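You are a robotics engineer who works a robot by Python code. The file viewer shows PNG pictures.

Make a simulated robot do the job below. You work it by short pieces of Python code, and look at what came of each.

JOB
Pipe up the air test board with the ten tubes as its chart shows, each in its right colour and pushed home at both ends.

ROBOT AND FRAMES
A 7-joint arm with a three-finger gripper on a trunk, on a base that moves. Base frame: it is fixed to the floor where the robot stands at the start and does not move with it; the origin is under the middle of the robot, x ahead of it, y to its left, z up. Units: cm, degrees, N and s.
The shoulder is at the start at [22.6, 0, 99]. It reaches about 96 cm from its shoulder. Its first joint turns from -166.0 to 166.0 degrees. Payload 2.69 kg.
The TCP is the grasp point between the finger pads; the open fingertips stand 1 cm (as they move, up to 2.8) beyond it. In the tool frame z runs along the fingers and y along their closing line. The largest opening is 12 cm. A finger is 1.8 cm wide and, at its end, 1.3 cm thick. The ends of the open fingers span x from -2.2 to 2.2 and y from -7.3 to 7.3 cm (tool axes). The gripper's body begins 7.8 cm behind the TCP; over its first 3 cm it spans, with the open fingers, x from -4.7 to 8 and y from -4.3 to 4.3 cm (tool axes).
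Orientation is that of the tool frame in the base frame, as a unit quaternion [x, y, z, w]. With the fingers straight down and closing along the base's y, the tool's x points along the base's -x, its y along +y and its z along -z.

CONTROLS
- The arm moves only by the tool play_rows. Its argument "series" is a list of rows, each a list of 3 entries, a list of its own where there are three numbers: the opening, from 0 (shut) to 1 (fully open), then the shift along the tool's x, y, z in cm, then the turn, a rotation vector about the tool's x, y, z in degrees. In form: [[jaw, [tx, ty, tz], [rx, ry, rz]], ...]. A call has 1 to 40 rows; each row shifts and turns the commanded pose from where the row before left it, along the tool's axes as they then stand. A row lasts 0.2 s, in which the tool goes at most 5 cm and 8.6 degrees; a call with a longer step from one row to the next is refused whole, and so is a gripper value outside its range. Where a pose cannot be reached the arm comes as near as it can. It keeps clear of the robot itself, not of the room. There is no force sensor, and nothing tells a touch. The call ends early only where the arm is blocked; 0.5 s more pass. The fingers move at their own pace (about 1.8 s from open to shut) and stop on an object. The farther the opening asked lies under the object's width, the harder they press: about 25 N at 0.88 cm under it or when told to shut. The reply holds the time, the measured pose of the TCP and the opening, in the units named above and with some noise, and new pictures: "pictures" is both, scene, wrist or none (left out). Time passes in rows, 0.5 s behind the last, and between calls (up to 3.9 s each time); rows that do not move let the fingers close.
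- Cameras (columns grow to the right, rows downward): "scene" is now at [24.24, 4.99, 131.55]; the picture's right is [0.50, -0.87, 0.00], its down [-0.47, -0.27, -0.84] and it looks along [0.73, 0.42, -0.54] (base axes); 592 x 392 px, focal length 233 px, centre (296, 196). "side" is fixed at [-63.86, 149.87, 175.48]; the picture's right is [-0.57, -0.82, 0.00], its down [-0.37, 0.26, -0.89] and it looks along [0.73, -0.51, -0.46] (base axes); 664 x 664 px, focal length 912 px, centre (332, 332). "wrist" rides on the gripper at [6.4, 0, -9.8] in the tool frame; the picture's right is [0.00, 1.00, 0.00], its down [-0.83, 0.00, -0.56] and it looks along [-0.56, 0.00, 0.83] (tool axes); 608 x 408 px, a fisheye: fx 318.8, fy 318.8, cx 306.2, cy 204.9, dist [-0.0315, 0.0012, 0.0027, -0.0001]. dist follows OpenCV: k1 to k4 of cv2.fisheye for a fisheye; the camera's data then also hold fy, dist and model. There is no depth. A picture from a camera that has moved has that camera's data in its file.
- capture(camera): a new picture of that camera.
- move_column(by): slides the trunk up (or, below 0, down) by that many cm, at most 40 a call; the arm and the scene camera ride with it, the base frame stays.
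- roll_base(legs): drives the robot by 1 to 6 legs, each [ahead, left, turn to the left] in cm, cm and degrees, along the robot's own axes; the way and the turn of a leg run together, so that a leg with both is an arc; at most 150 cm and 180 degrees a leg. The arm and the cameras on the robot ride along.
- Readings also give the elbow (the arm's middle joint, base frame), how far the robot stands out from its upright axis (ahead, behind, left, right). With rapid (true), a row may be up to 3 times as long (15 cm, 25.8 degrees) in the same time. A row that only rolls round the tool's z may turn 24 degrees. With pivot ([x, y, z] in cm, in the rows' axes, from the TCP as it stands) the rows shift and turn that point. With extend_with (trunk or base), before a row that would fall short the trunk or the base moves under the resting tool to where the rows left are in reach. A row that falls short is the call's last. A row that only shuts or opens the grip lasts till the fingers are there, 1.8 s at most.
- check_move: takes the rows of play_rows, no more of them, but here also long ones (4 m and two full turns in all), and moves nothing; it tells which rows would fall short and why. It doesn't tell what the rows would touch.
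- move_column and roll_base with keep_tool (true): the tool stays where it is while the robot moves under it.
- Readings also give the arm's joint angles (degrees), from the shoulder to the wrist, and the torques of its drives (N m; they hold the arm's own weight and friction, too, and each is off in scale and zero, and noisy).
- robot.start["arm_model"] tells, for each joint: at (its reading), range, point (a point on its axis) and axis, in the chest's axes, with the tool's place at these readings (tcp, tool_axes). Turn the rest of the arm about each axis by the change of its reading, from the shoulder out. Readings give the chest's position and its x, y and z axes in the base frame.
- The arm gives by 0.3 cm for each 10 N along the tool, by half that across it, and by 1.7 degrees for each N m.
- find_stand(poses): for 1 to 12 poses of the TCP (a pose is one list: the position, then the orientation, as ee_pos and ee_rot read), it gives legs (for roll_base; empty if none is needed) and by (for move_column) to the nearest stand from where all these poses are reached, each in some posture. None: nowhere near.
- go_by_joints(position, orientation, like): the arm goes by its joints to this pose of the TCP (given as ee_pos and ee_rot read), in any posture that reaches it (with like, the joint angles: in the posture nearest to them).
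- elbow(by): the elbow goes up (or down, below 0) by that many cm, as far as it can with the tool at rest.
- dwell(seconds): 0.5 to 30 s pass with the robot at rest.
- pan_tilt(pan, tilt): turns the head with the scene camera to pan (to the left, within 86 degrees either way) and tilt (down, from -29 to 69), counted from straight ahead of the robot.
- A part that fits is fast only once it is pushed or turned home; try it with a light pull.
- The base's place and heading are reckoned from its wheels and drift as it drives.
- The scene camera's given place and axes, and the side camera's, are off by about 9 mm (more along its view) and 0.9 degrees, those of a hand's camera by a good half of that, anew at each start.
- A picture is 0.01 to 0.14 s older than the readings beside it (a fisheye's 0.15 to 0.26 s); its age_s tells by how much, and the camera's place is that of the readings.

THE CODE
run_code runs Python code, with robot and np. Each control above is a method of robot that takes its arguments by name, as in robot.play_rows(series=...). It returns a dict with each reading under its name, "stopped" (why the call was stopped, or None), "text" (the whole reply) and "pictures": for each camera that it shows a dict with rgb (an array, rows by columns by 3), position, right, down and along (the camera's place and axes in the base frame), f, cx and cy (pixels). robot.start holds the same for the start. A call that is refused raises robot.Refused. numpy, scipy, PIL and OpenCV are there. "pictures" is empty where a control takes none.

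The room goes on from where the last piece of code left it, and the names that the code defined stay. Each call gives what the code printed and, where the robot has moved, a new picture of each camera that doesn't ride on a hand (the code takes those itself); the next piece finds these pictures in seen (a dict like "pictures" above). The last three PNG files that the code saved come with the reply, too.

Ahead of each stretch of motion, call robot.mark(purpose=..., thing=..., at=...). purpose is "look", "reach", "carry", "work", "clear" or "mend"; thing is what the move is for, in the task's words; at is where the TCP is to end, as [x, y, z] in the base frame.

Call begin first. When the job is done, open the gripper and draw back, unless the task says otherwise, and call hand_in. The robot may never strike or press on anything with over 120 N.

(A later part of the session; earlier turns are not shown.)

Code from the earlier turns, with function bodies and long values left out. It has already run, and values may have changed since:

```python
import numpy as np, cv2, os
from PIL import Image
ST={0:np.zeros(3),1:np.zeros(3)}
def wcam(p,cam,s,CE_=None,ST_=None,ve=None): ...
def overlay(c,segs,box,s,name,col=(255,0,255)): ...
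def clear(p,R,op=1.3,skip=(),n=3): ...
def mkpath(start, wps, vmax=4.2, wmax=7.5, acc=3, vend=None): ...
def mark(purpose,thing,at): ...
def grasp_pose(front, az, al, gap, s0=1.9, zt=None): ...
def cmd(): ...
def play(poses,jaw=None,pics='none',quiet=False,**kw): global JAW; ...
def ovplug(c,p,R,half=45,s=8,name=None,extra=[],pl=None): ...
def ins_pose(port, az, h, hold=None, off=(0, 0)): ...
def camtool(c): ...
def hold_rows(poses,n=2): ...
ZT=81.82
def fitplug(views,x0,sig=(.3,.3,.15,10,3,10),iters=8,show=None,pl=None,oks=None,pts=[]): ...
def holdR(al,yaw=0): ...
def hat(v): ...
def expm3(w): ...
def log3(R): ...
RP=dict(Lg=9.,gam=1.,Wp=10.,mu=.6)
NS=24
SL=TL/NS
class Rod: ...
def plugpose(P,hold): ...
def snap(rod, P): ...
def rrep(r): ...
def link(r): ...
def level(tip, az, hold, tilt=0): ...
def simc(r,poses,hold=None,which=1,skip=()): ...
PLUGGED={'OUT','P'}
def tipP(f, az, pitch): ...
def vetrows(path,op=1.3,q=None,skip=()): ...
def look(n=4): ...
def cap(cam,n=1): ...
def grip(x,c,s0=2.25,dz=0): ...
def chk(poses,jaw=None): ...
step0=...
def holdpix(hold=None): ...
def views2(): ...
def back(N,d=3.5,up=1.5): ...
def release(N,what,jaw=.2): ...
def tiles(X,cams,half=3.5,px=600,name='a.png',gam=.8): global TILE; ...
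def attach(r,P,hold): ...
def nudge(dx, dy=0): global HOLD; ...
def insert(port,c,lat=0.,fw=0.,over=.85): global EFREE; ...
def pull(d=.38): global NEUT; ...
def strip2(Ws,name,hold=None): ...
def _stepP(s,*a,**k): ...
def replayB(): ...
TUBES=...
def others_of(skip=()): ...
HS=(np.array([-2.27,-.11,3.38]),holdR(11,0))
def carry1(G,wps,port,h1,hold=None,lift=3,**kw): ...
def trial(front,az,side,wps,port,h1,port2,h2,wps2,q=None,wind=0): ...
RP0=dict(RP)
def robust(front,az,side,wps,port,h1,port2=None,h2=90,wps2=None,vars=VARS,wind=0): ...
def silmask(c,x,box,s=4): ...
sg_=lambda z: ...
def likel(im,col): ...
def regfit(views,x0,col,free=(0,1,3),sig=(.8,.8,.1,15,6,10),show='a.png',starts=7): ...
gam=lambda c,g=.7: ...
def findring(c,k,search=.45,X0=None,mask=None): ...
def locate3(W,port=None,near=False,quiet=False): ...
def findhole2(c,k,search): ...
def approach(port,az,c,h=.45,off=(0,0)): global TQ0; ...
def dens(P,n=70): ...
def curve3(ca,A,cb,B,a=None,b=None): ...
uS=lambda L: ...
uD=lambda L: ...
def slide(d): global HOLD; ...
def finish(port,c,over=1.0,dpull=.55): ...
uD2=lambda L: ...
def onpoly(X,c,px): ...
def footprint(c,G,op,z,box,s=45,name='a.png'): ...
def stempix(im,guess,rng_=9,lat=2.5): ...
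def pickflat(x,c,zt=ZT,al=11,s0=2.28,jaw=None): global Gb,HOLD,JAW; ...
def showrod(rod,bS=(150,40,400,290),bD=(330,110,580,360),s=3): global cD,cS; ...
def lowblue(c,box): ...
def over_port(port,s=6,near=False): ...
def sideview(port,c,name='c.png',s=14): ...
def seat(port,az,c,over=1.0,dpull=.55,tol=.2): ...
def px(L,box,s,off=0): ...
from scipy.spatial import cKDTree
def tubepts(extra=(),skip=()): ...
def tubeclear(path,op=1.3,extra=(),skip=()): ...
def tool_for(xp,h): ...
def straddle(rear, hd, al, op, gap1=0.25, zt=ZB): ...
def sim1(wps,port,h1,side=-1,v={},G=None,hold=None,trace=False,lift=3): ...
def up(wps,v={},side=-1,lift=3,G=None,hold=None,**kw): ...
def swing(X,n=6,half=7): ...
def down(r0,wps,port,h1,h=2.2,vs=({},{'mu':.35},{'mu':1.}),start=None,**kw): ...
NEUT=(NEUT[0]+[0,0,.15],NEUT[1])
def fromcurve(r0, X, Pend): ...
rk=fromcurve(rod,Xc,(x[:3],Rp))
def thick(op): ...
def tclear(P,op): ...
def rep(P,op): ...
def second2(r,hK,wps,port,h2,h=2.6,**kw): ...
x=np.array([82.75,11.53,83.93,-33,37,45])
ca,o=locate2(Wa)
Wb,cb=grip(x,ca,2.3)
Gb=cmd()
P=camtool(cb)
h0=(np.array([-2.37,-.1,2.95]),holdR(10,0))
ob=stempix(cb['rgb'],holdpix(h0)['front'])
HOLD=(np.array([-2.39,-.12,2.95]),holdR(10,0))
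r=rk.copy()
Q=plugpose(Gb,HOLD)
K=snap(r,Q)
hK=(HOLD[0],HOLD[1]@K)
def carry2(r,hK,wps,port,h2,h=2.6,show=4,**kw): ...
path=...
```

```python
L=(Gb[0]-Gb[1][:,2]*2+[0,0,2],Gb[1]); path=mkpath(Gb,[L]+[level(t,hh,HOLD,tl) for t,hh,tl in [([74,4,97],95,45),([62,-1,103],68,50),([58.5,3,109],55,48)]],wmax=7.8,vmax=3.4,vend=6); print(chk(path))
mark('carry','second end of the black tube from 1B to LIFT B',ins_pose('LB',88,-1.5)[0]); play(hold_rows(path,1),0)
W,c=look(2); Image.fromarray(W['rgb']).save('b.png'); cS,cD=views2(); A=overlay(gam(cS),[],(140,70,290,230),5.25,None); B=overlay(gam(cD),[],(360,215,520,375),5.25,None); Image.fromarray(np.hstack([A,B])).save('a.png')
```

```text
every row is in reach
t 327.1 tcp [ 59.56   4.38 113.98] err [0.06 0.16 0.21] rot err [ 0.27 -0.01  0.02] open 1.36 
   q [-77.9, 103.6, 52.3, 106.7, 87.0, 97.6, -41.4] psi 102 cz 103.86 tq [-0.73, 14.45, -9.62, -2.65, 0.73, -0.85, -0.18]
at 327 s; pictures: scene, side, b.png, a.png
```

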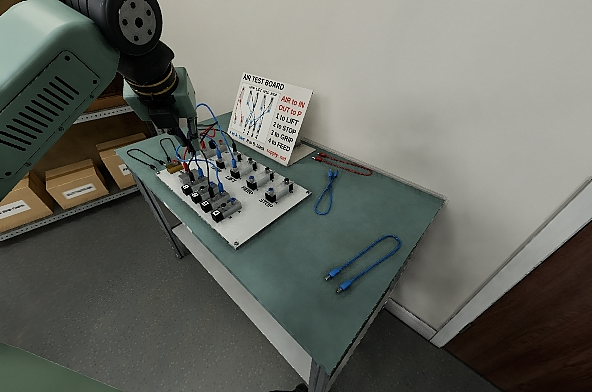

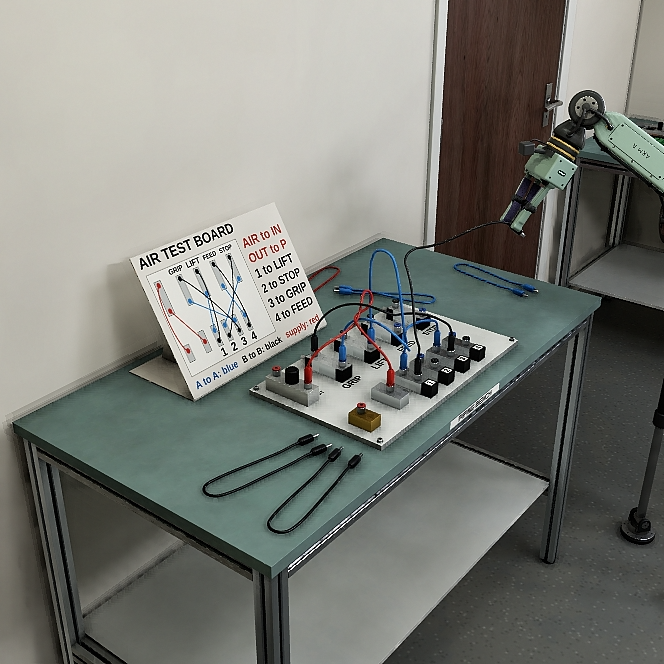

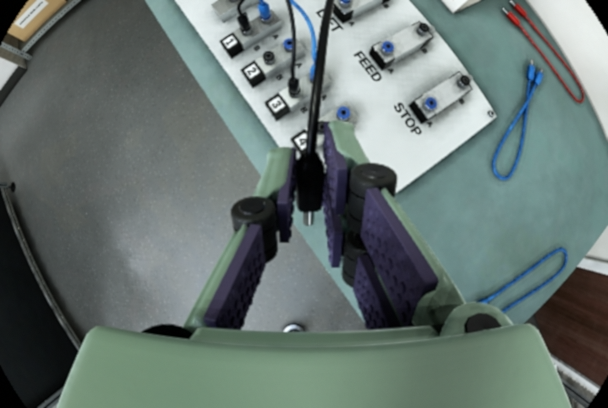

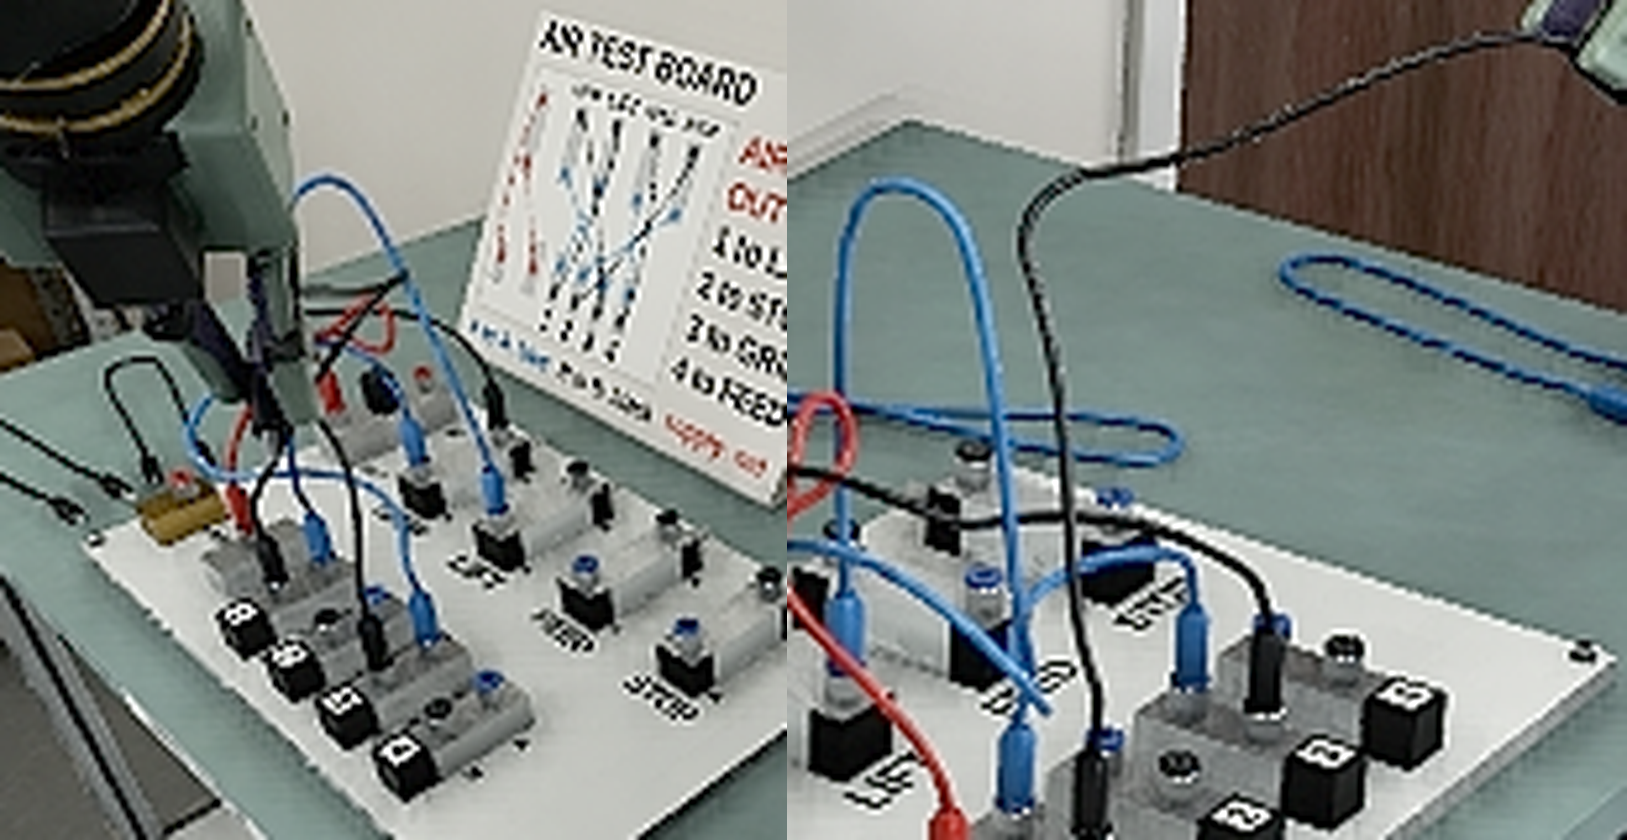

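```python
r1=r.copy(); r1.log=[]; simc(r1,path,hK,2); print(np.round(r1.pts()[2:NS:3]).astype(int).tolist())
path=mkpath(cmd(),[level(t,hh,HOLD,tl) for t,hh,tl in [([68,8,113],62,38),([82,15,109],82,14),([87.3,23,97],88,0)]]+[ins_pose('LB',88,2.4)],wmax=7.8); r2=r1.copy(); simc(r2,path,hK,2); print(link(r2),np.round(r2.pts()[:NS+1:3]).astype(int).tolist()); vetrows(path); tubeclear(path); s=chk(path); print(s); RP.update(RP0)
if s.startswith('every'):
    play(hold_rows(path),0); W,c=over_port('LB'); sideview('LB',c)
```

```text
[[66, 28, 93], [67, 25, 97], [66, 20, 99], [63, 15, 99], [61, 18, 101], [62, 16, 106], [62, 12, 110], [61, 7, 112]]
(-312, 7) [[66, 29, 90], [67, 29, 95], [70, 27, 99], [74, 24, 99], [73, 20, 97], [74, 23, 99], [79, 25, 100], [84, 26, 98], [87, 25, 94]]
  end q [ -29.   96.  107.   71.  161.   79. -103.] psi 73 min margin 2.9 max step 9 arm (7.7, 'SA') err 0.01
  rows 15 hand ((3.69, 'panel', 'FB'), 14) psi [102, 101, 98, 95, 90, 85, 81, 77, 75, 74, 73, 73, 73, 73, 73]
  tubes {'R1': (9.2, 12, 'single'), 'GA': (11.0, 14, 'single'), 'GB': (9.2, 14, 'single'), 'LA': (5.2, 14, 'single')}
every row is in reach
t 330.7 tcp [87.54 22.69 93.95] err [ 0.19  0.11 -0.12] rot err [-0.07  0.02 -0.09] open 1.36 
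   q [-26.2, 101.5, 116.9, 70.5, 153.3, 76.4, -109.0] psi 61 cz 103.9 tq [-0.92, 24.12, -8.92, -2.57, 1.74, 0.58, -0.24]
  LB ncc 0.85 [0.18 0.03]
seen ['2A', 'LB'] corr [-0.18 -0.02  0.16  0.02 -0.01  0.04] res 0.13
tip rel LB [0.05 0.17 2.09] axis [ 0. -0. -1.]
stem seen minus model {'front': array([-0.12, -1.5 ]), 'tip': array([ 0.09, -1.39])}
at 331 s; pictures: scene, side, b.png, a.png, c.png
```

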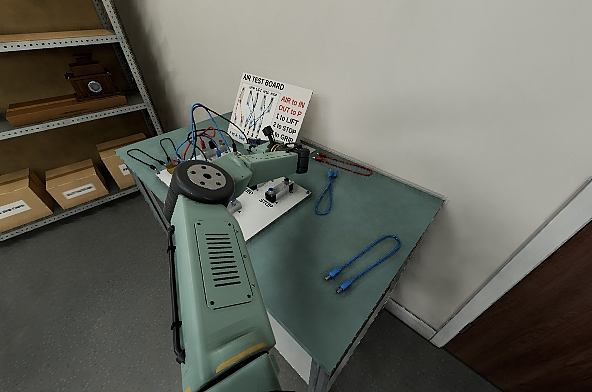

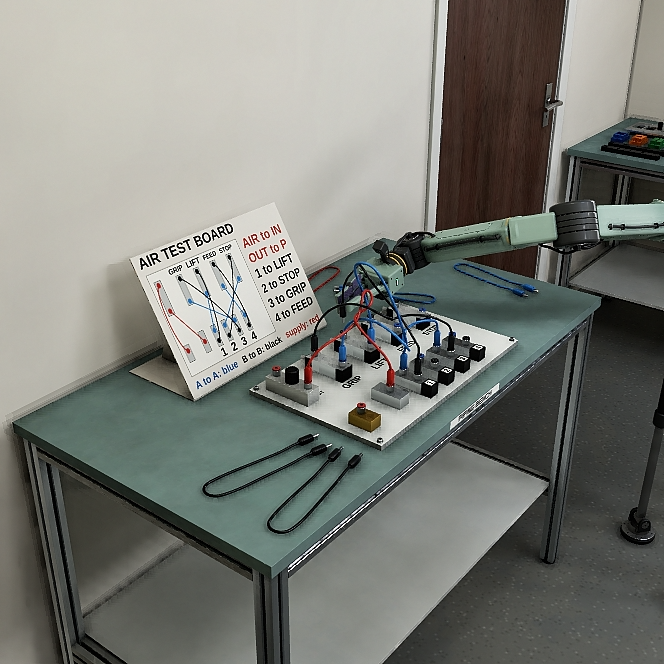

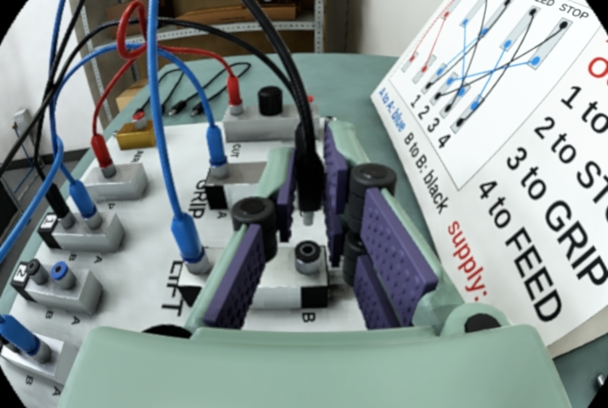

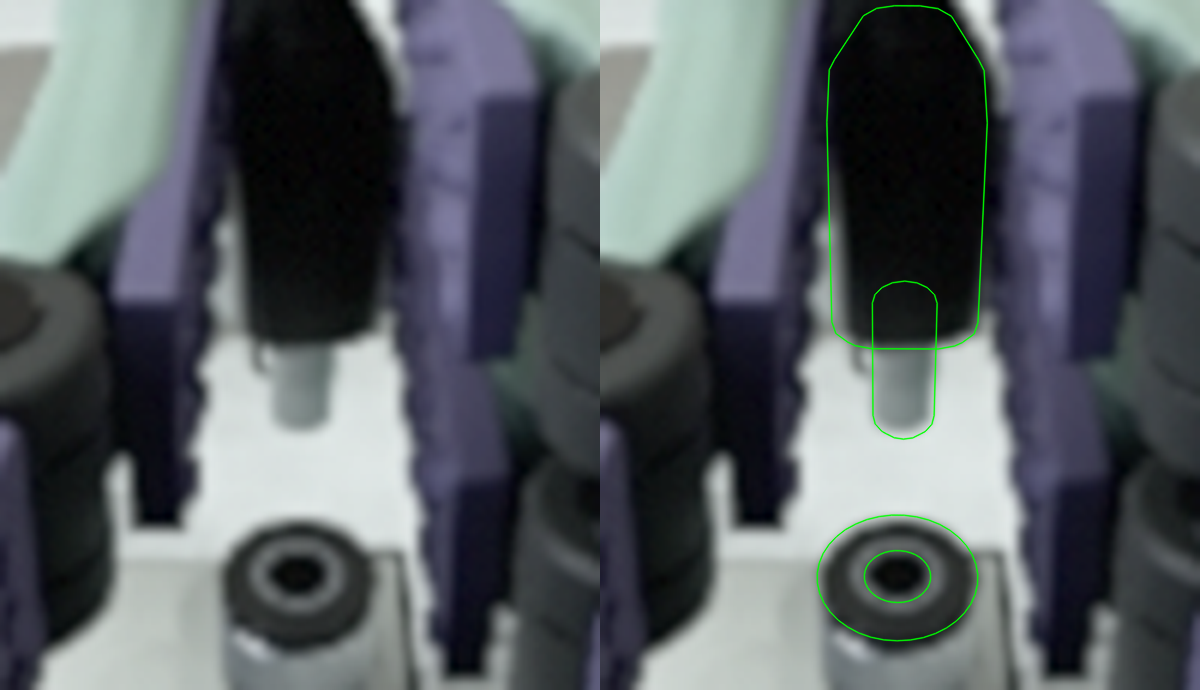

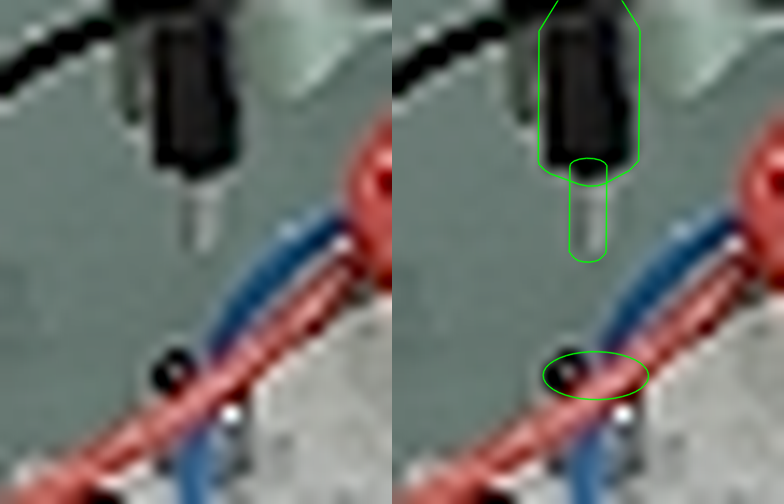

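```python
nudge(-.3,-1.1); slide(.06); mark('work','second end of the black tube in LIFT B',ins_pose('LB',88,-1.5)[0]); W,c=seat('LB',88,c,over=1.2,dpull=.45)
```

```text
HOLD [-2.31 -0.14  2.94]
home clearance [(0.08, 'pair', 'LB'), (0.71, 'panel', 'FB'), (0.99, 'panel', 'cylF')]
  LB ncc 0.84 [0.25 0.  ]
seen ['2A', 'LB'] corr [-0.3  -0.17  0.18  0.08 -0.03  0.03] res 0.12
tip rel LB [-0.06 -0.07  0.48] axis [ 0.  0. -1.]
entered: F [ 3.55 -0.45  3.67]
pushed: F [-0.05 -0.3  18.03] ee z 90.33 err [0.08 0.12 1.16]
tip rel [ 0.16 -0.01 -1.31]
pull: up 1.61 F [ 2.71  0.89 -5.19] ee z 90.39
at 335 s; pictures: scene, side, a.png, b.png
```

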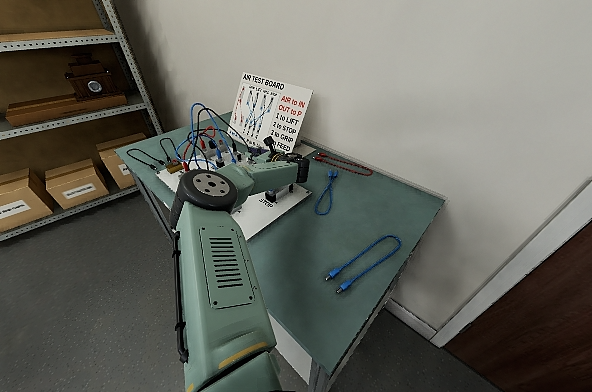

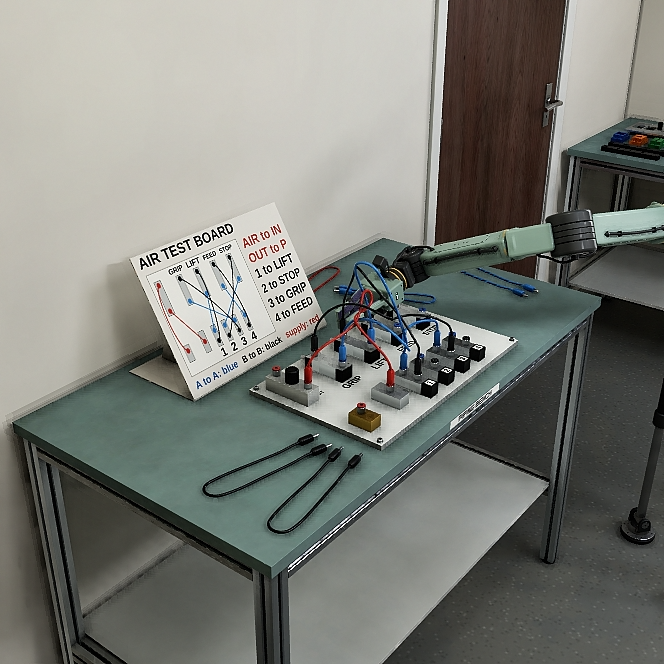

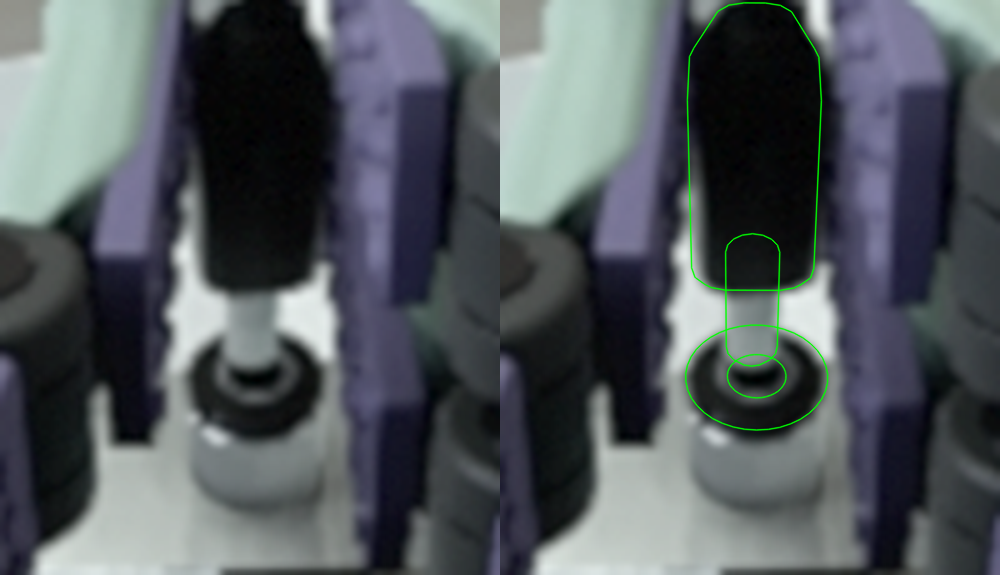

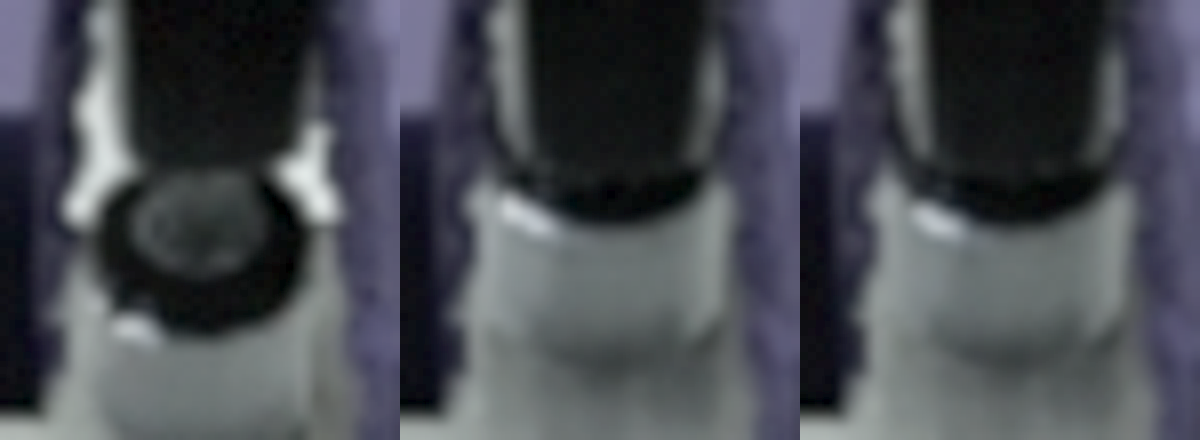

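```python
PLUGGED.add('LB')
def _stepP(s,*a,**k):
    d=step0(s,*a,**k); ky=RP.get('ky')
    if ky:
        if not hasattr(s,'pl'): s.pl=np.zeros((len(s.Q0),3))
        r=log3(s.Q0.transpose(0,2,1)@s.R[:-1].transpose(0,2,1)@s.R[1:]); ks=np.ones(len(r)); ks[[0,-1]]=RP['ke']; ks=ks[:,None]
        b=(r-RP['H']*s.pl)*[0,1,1]; n=np.linalg.norm(b*ks,axis=1); dp=b*(np.maximum(0,1-ky*SL/np.maximum(n,1e-9))*.5/(1+RP['H']))[:,None]; s.Q0=s.Q0@expm3(dp); s.pl+=dp
    return d
Rod.step=_stepP; RP0.update(ke=np.array([2,.08]),ko=2500,mu=.5); RP.update(RP0)
cS,cD=wcam(cap('scene',5),'scene',max(ST)),wcam(cap('side',5),'side',0)
xk=regfit([cS],[71,-25.7,ZT+.62,172,0,0],'blue',show='a.png')
N=NEUT; G=grasp_pose(xk[:3],xk[3],11,.03,2.25); pre=(G[0]-G[1][:,2]*7,G[1])
path=mkpath(N,[back(N),tipP([86,10,95],75,30),tipP([79,-12,96],30,70),pre],wmax=7.8); o=vetrows(path,2.4); print(chk(path)); qpre=o[-1][0]
for w in ([([71,-22,90],0,75),([67,-8,95],15,30),([66,5,94],25,5)],[([71,-24,92],0,70),([64,-12,99],10,30),([63,4,96],15,5)]):
  for v in({},{'mu':.25},{'mu':.9}):
    r,p=sim1(w,'4A',25,v=v,G=G,hold=HS); print('   ',np.round(r.pts()[2:NS:4]).astype(int).tolist())
  vetrows(p,1.3,qpre)
```

```text
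region fit [ 71.12 -25.85  82.44 169.88   0.     0.  ] score 20.7
  end q [-35. 110.  84. 116.  65.  96. -26.] psi 76 min margin 8.4 max step 9 arm (5.9, 'SA') err 0.01
  rows 22 hand ((0.42, 'single', 'LBplug'), 0) psi [62, 62, 65, 68, 71, 75, 78, 79, 78, 77, 76]
every row is in reach
{} free end front [ 71.8 -19.8  82.5] az -103 el -0 (13.32, 'cam', 'cylS') (-73, -55)
    [[71, 10, 92], [77, 5, 91], [83, 3, 88], [82, -1, 83], [77, -7, 83], [74, -13, 83]]
{'mu': 0.25} free end front [ 70.8 -15.2  82.5] az -110 el -0 (9.91, 'cam', 'cylS') (-83, -28)
    [[71, 10, 93], [78, 7, 92], [84, 5, 88], [83, 2, 83], [78, -3, 83], [73, -9, 83]]
{'mu': 0.9} free end front [ 72.  -22.8  82.5] az -95 el -0 (15.46, 'cam', 'screws') (-66, -75)
    [[71, 9, 92], [76, 4, 91], [81, 1, 87], [80, -4, 82], [75, -9, 82], [73, -16, 82]]
  end q [-94.  57.  78. 120. 107.  37.   8.] psi 125 min margin 9.9 max step 7 arm (14.2, 'table') err 0.01
  rows 18 hand ((0.91, 'pair', 'table'), 0) psi [76, 77, 81, 87, 96, 106, 115, 123, 124]
{} free end front [ 70.4 -19.8  82.6] az -106 el -0 (13.77, 'cam', 'cylS') (-61, -38)
    [[71, 10, 92], [77, 5, 91], [82, 2, 87], [82, -2, 83], [76, -7, 83], [73, -14, 82]]
{'mu': 0.25} free end front [ 69.6 -14.2  82.5] az -115 el -0 (9.63, 'cam', 'cylS') (-81, -21)
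    [[71, 10, 92], [78, 7, 91], [84, 5, 88], [83, 2, 83], [77, -3, 83], [73, -8, 83]]
{'mu': 0.9} free end front [ 71.4 -22.8  82.4] az -97 el -0 (15.39, 'cam', 'screws') (-66, -79)
    [[71, 9, 92], [76, 4, 91], [81, 1, 86], [80, -4, 82], [75, -9, 82], [73, -16, 82]]
  end q [-89.  46.  68. 120. 110.  47.  13.] psi 138 min margin 7.8 max step 9 arm (13.2, 'table') err 0.01
  rows 19 hand ((0.9, 'pair', 'table'), 0) psi [76, 77, 80, 87, 100, 115, 127, 135, 137, 138]
at 335 s; pictures: scene, side, a.png
```

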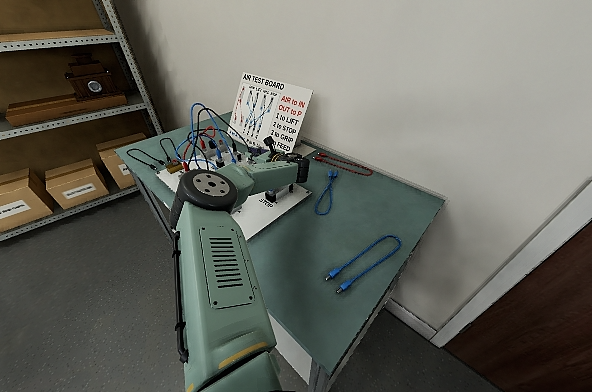

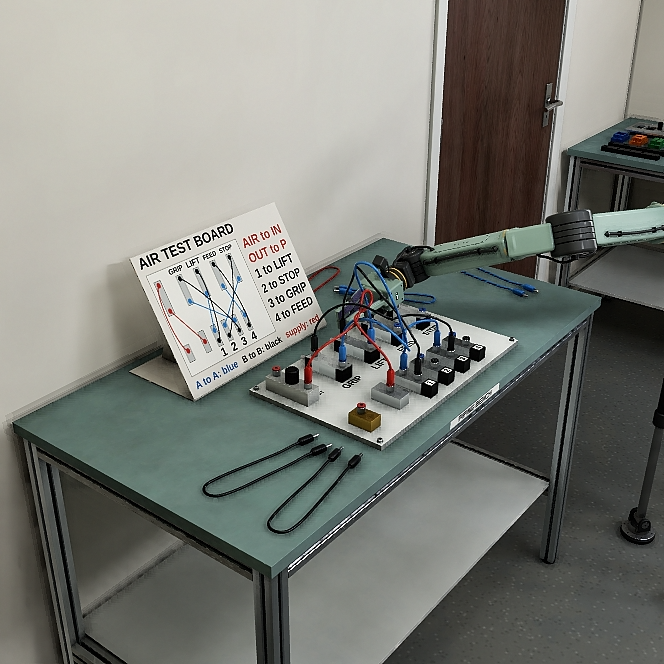

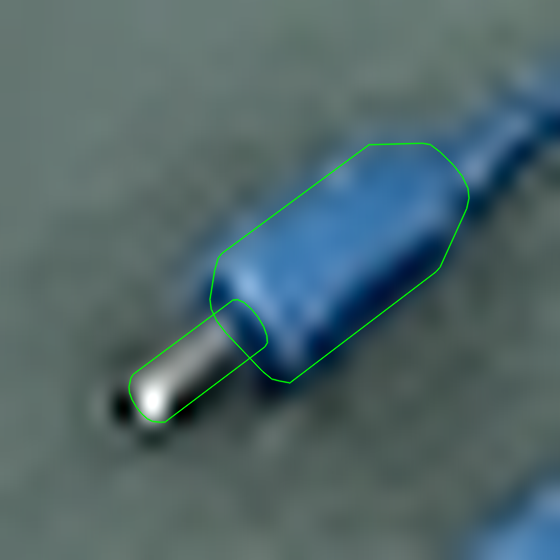

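```python
release(N,'black tube end in LIFT B',.19); mark('reach','blue tube for 4A to FEED A',G[0]); play(hold_rows(path),.19)
W,c=look(3); Image.fromarray(W['rgb']).save('b.png'); x=regfit([c],xk,'blue',show=None); x=fitplug([c],x,sig=(.15,.15,.02,5,.5,1),show='a.png')
cS,cD=wcam(cap('scene',4),'scene',max(ST)),wcam(cap('side',4),'side',0)
A=overlay(gam(cS),[],(160,90,290,220),6.4,None); B=overlay(gam(cD),[],(320,245,450,375),6.4,None); Image.fromarray(np.hstack([A,B])).save('c.png')
```

```text
t 341.1 tcp [ 75.19 -26.5   92.22] err [-0.07  0.17 -0.01] rot err [-0.12 -0.17  0.17] open 2.21 
   q [-34.5, 107.1, 82.5, 116.4, 66.4, 98.9, -26.4] psi 79 cz 103.86 tq [-1.46, 13.35, -9.94, -1.11, -0.16, 0.2, -0.19]
region fit [ 70.72 -25.65  82.44 167.79   0.     0.  ] score 54.2
plug [ 70.62 -25.65  82.44 168.34   0.02   0.  ] +- [0.06 0.04 0.02 1.37 0.5  0.99]
at 341 s; pictures: scene, side, b.png, a.png, c.png
```

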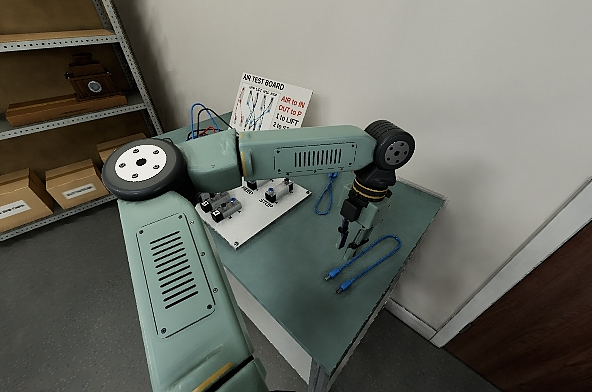

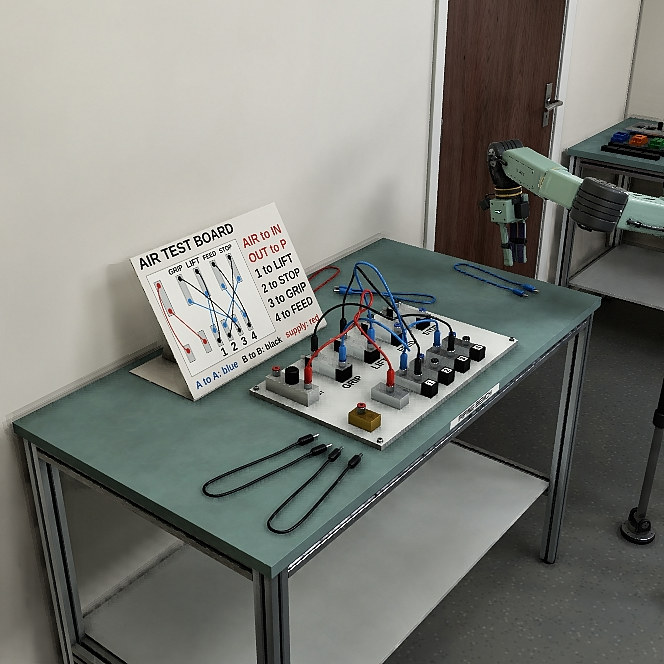

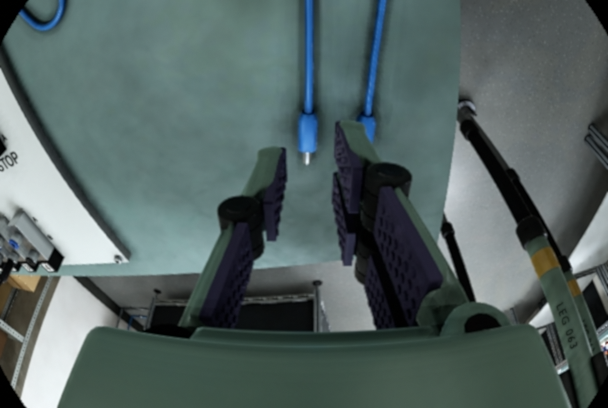

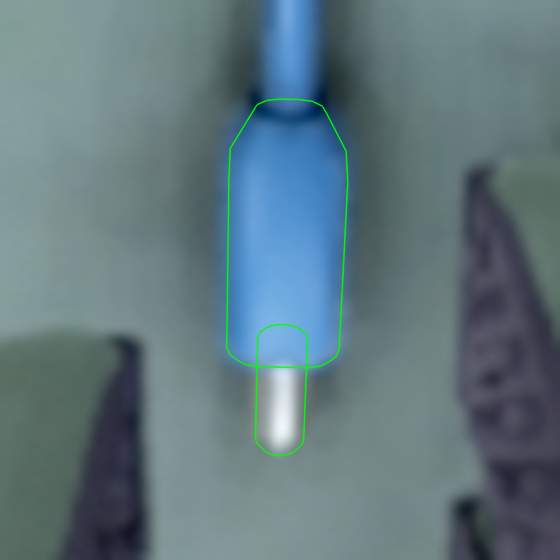

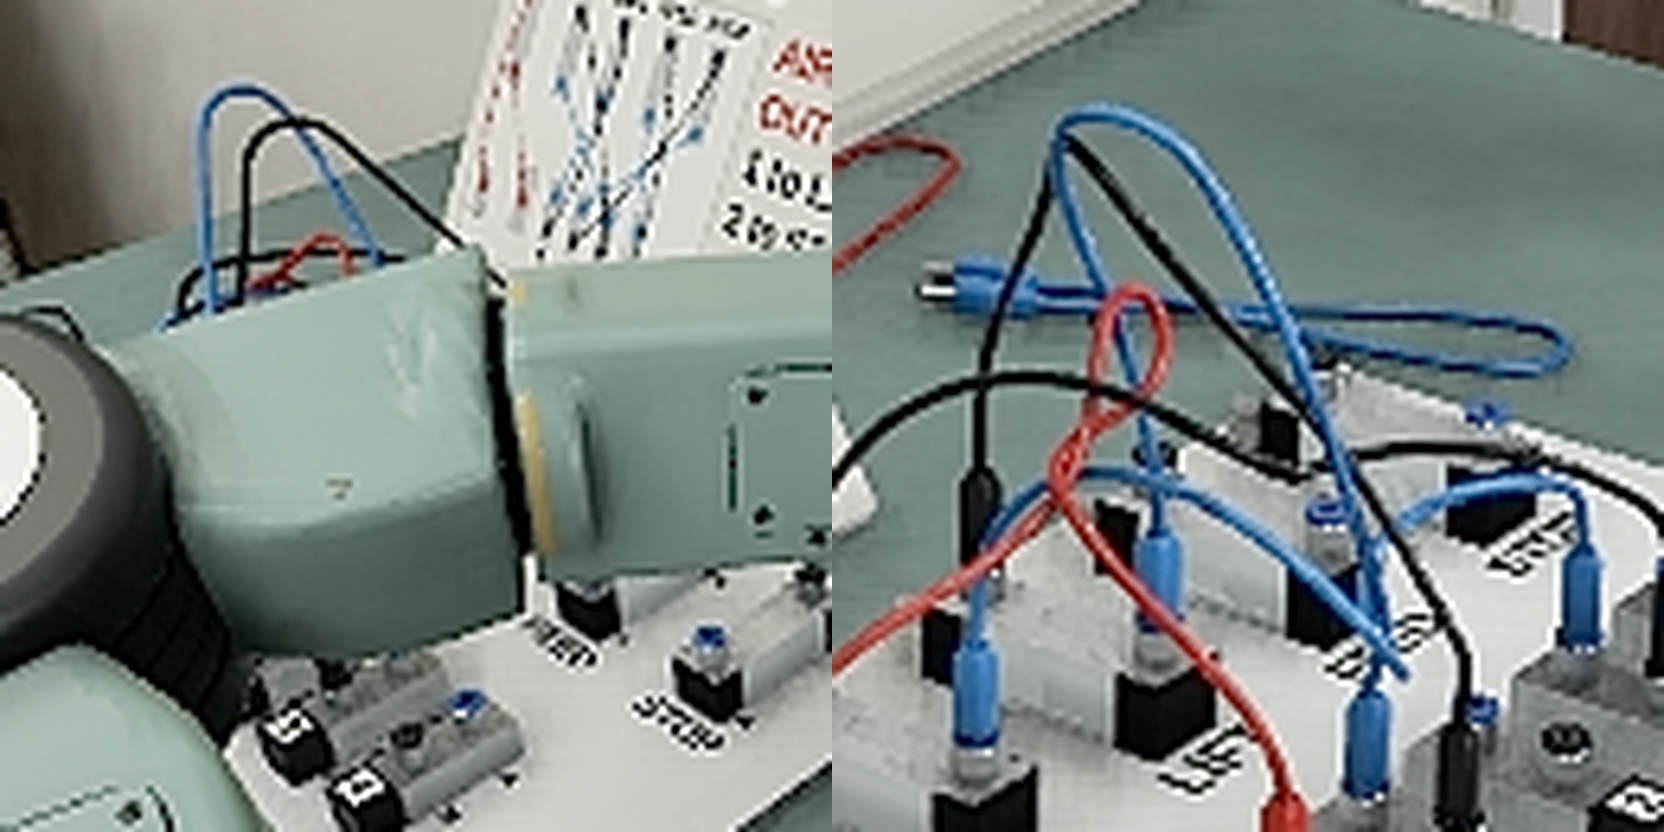

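```python
xa,cb=pickflat(x,c,al=9.5,s0=2.35); print(clear(*ins_pose('4A',25,-1.5),n=4))
```

```text
grasp [ 73.69 -26.34  85.31] [(0.03, 'pair', 'table'), (21.46, 'links', 'board'), (24.91, 'single', 'screws')]
t 343.2 tcp [ 73.66 -26.03  85.38] err [-0.03  0.31  0.07] rot err [-0.01 -0.15  0.24] open 2.21 
   q [-37.3, 102.3, 89.2, 122.5, 74.8, 92.8, -26.4] psi 80 cz 103.86 tq [-0.71, 13.06, -9.65, -0.54, -0.02, 0.15, -0.1]
in hand: front [-2.23 -0.07  3.25] lean 9.8 yaw 0.2 s0 2.18
moved [0.39 0.  ]
shift [ 0.16 -0.04  0.  ]
t 344.1 tcp [ 73.8  -26.26  85.44] err [-0.04  0.12  0.13] rot err [-0.01 -0.15  0.24] open 1.29 
   q [-36.9, 102.3, 89.3, 122.2, 74.8, 92.8, -26.4] psi 80 cz 103.86 tq [-0.91, 12.98, -9.27, -0.34, -0.06, 0.19, -0.23]
hold [-2.44 -0.15  3.33 10.05  0.33] +- [0.05 0.02 0.07 0.6  1.01] res [ 0.03 -0.53 -0.03  0.6   0.48  0.11 -0.11]
[(0.28, 'pair', '4A'), (1.46, 'pair', 'valve4'), (1.58, 'pair', '4B'), (3.76, 'single', '3Aplug')]
at 344 s; pictures: scene, side, a.png
```

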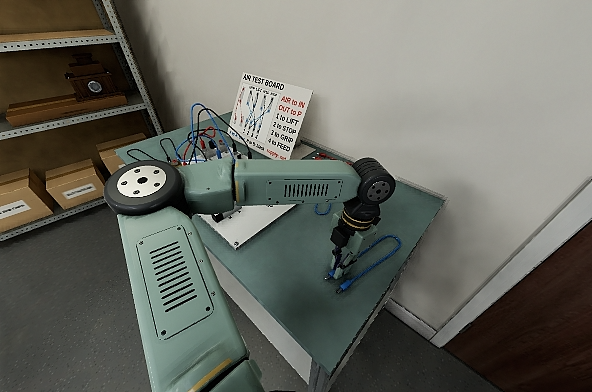

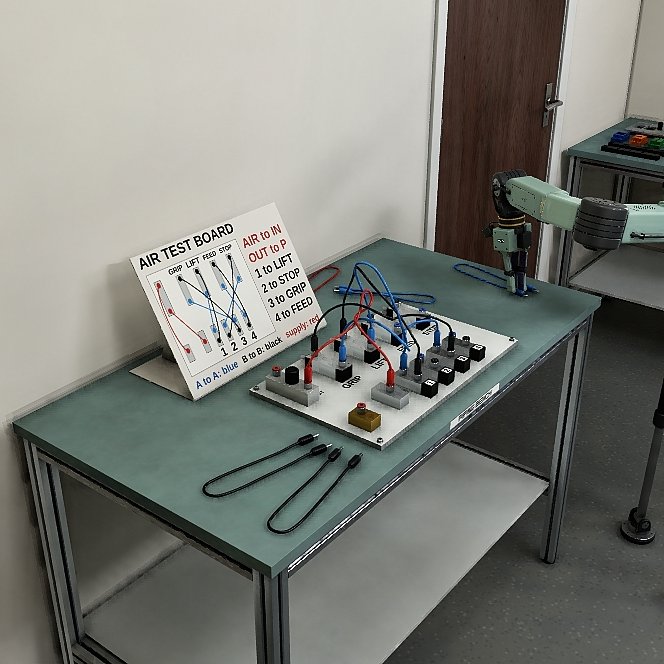

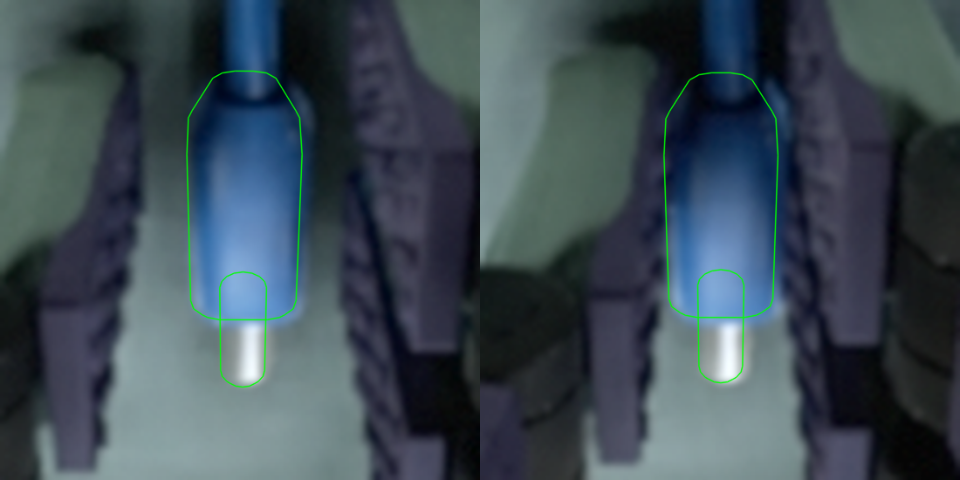

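```python
nudge(1.0)
TUBES['LA']=np.array([[69.2,29.4,87],[69.3,29.5,92],[70,31,98],[71,33,104],[73,35,108],[76,34,107],[78,31,102],[79.5,27,96],[80.2,25.1,90],[80.2,25.1,87]])
TUBES['LB']=np.array([[65.7,29.4,87],[66,29.4,91],[68,29.5,96],[72,30.5,101],[76,31.5,106],[80,30,104],[84,28,99],[87,25.6,93],[87.3,25.1,87]])
Bl2=np.array([[108,0,82.3],[101,-3,82.3],[93,-5.5,82.3],[88,-7,82.3],[86,-9.5,82.3],[88,-12,82.3],[93,-10.5,82.3],[101,-3.5,82.3]]); tb=cKDTree(dens(Bl2,80))
for w in ([([70,-25,91],-8,72),([64,-13,97],5,30),([64,4,95],20,5)],[([69,-25,92],-10,65),([62,-14,99],0,20),([63,4,96],18,3)]):
  for v in({},{'mu':.25}):
    r,p=sim1(w,'4A',25,v=v); print('   Bl2 gap %.1f'%min(tb.query(X)[0].min() for X in r.log),'apex',[np.round(X[12]).astype(int).tolist() for X in r.log[::3]])
  vetrows(p); print(chk(p))
```

```text
{} free end front [ 69.9 -19.7  82.6] az -107 el -0 (13.81, 'cam', 'cylS') (-64, -44)
   Bl2 gap 6.7 apex [[94, -32, 82], [93, -29, 82], [90, -21, 87], [82, -12, 89], [78, -8, 88], [76, -5, 89], [78, -3, 86]]
{'mu': 0.25} free end front [ 69.3 -14.   82.5] az -116 el -0 (9.57, 'cam', 'cylS') (-81, -22)
   Bl2 gap 7.0 apex [[94, -32, 82], [93, -29, 82], [90, -21, 86], [82, -13, 89], [78, -7, 89], [77, -1, 88], [81, 2, 85]]
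  end q [-88.  43.  66. 120. 110.  49.  15.] psi 141 min margin 6.1 max step 7 arm (12.8, 'table') err 0.01
  rows 19 hand ((0.87, 'pair', 'table'), 0) psi [80, 81, 86, 95, 108, 122, 131, 137, 140, 141]
every row is in reach
{} free end front [ 69.3 -19.4  82.6] az -109 el -0 (13.78, 'cam', 'cylS') (-65, -43)
   Bl2 gap 8.0 apex [[94, -32, 82], [93, -29, 83], [90, -23, 88], [83, -15, 93], [77, -10, 91], [74, -7, 90], [78, -3, 86], [83, 0, 84]]
{'mu': 0.25} free end front [ 68.4 -13.1  82.5] az -120 el -0 (9.37, 'cam', 'cylS') (-79, -17)
   Bl2 gap 9.8 apex [[94, -32, 82], [93, -29, 83], [90, -24, 87], [82, -16, 92], [76, -11, 91], [75, -3, 89], [80, 2, 85], [86, 4, 85]]
  end q [-85.  40.  62. 120. 111.  53.  17.] psi 146 min margin 2.7 max step 7 arm (12.5, 'table') err 0.02
  rows 20 hand ((0.92, 'pair', 'table'), 0) psi [80, 81, 88, 97, 113, 130, 138, 142, 145, 145]
every row is in reach
at 344 s; pictures: scene, side
```

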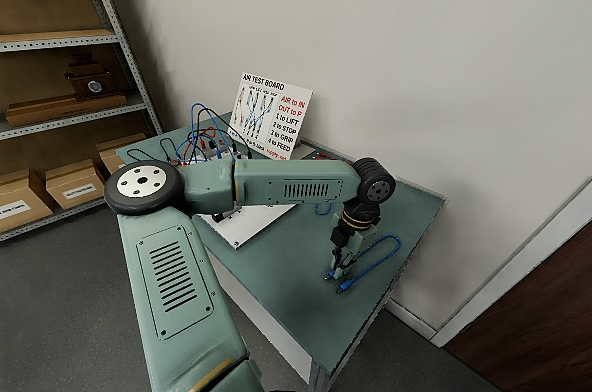

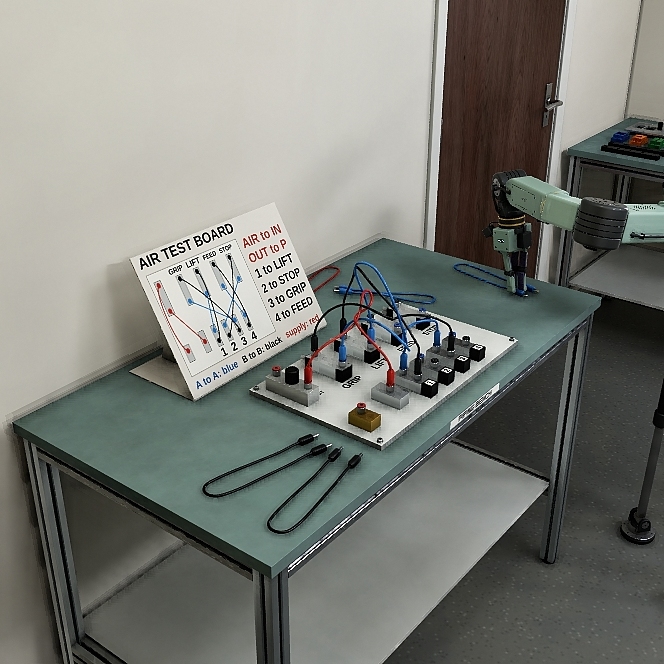

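```python
w=[([70.5,-24.5,91],-6,72),([66,-11,96],10,30),([65.5,4.5,94.5],22,5)]; rod,p=sim1(w,'4A',25); path=mkpath(Gb,[(Gb[0]+[0,0,3],Gb[1])]+[level(t,hh,HOLD,tl) for t,hh,tl in w]+[ins_pose('4A',25,2.2)],wmax=7.8); vetrows(path); s=chk(path); print(s)
if s.startswith('every'):
    mark('carry','blue tube to port 4A',ins_pose('4A',25,-1.5)[0]); play(hold_rows(path),0); W,c=over_port('4A'); sideview('4A',c)
```

```text
{} free end front [ 70.9 -20.1  82.6] az -104 el -0 (13.84, 'cam', 'cylS') (-61, -40)
  end q [-91.  47.  71. 119. 109.  44.  14.] psi 136 min margin 7.3 max step 7 arm (12.7, 'table') err 0.01
  rows 18 hand ((0.88, 'pair', 'table'), 0) psi [80, 81, 86, 94, 106, 118, 127, 134, 136]
every row is in reach
t 348.2 tcp [66.74  9.51 93.43] err [ 0.08  0.08 -0.18] rot err [-0.1   0.03  0.14] open 1.29 
   q [-91.1, 46.5, 71.0, 118.9, 108.3, 44.3, 15.1] psi 136 cz 103.86 tq [-0.88, 12.32, -9.39, 6.49, -0.21, -1.67, -0.17]
seen ['2A', '4A', 'SA'] corr [-0.1   0.05  0.08 -0.02 -0.07  0.09] res 0.17
tip rel 4A [-0.21  0.17  1.89] axis [-0.    0.01 -1.  ]
stem seen minus model {'front': array([-0.62,  0.25]), 'tip': array([-0.54, -0.6 ])}
at 348 s; pictures: scene, side, b.png, a.png, c.png
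```

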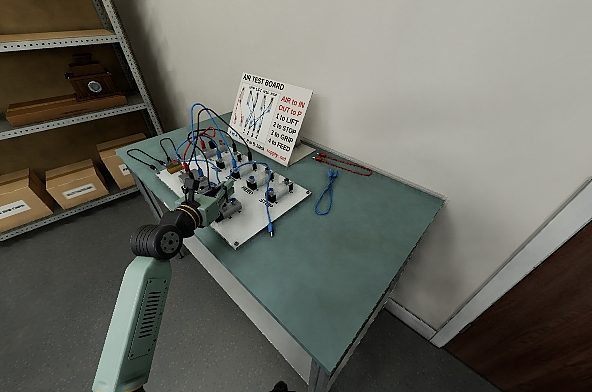

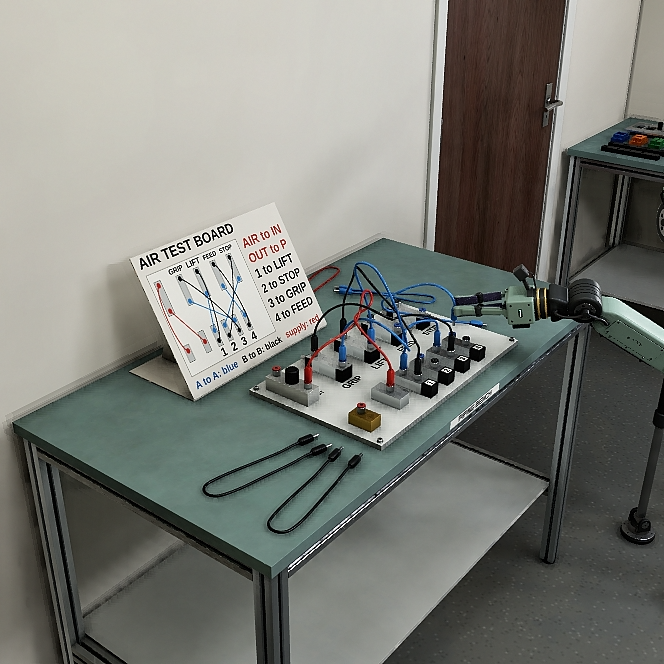

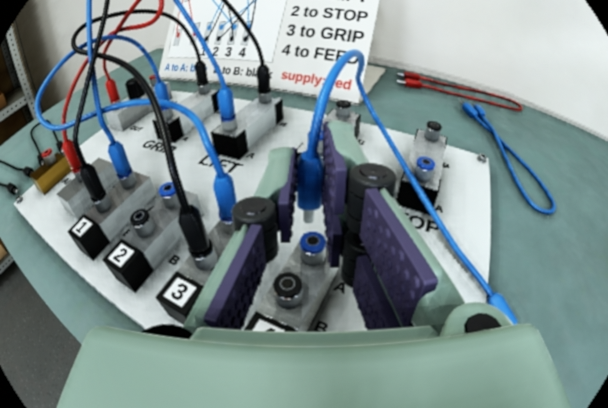

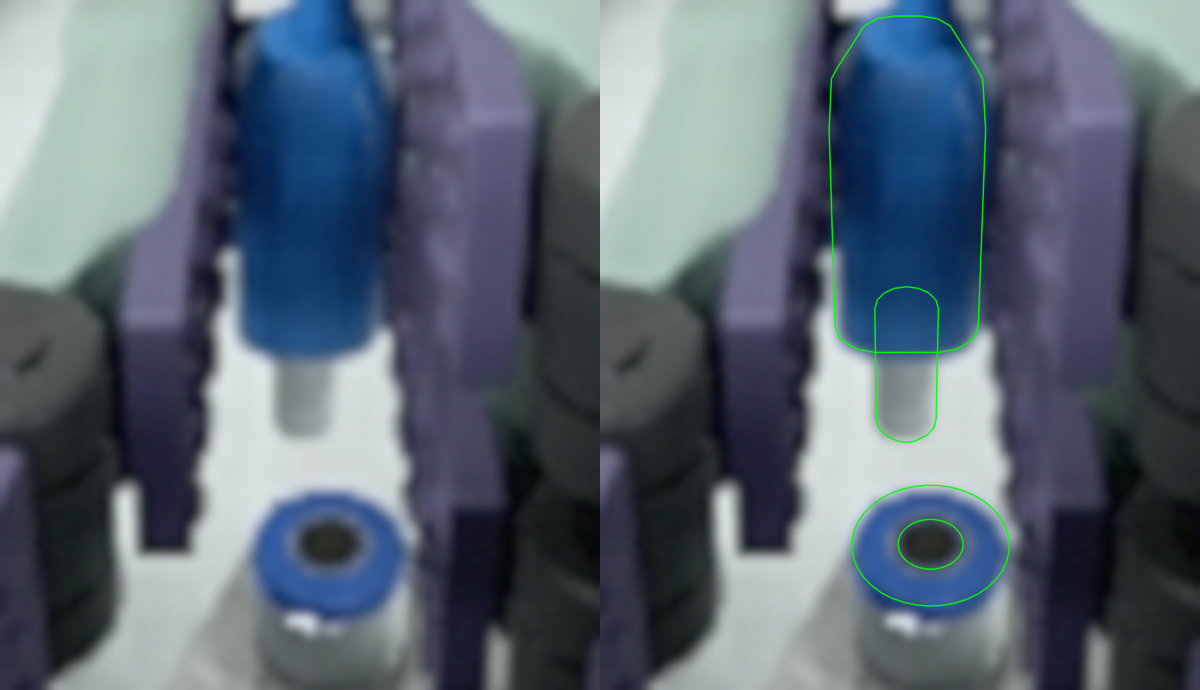

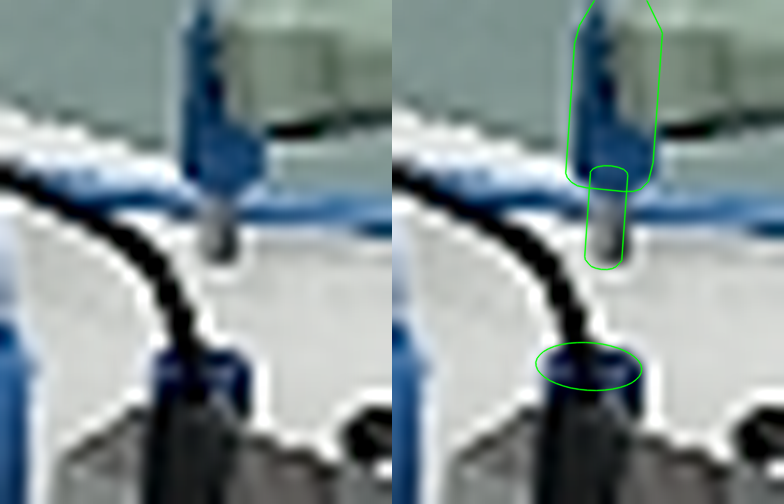

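```python
nudge(-.4); slide(.05); mark('work','blue tube end in port 4A',ins_pose('4A',25,-1.5)[0]); W,c=seat('4A',25,c,over=.9,dpull=.35)
cS,cD=views2(); tiles(np.array([68,-4,83.]),[cS,cD],half=7,px=700,name='c.png')
```

```text
HOLD [-2.41 -0.12  3.29]
home clearance [(0.24, 'pair', '4A'), (1.43, 'pair', 'valve4'), (1.55, 'pair', '4B')]
seen ['4A', 'SA'] corr [-0.15 -0.   -0.01 -0.02 -0.04  0.06] res 0.09
tip rel 4A [ 0.02 -0.04  0.55] axis [ 0. -0. -1.]
entered: F [ 1.72 -0.85  4.79]
pushed: F [ 0.83  1.33 18.47] ee z 90.02 err [-0.04  0.06  0.83]
no marks seen
tip rel [ 0.16 -0.05 -1.32]
pull: up 1.16 F [-2.49  1.46 -3.67] ee z 90.24
at 353 s; pictures: scene, side, a.png, b.png, c.png
```

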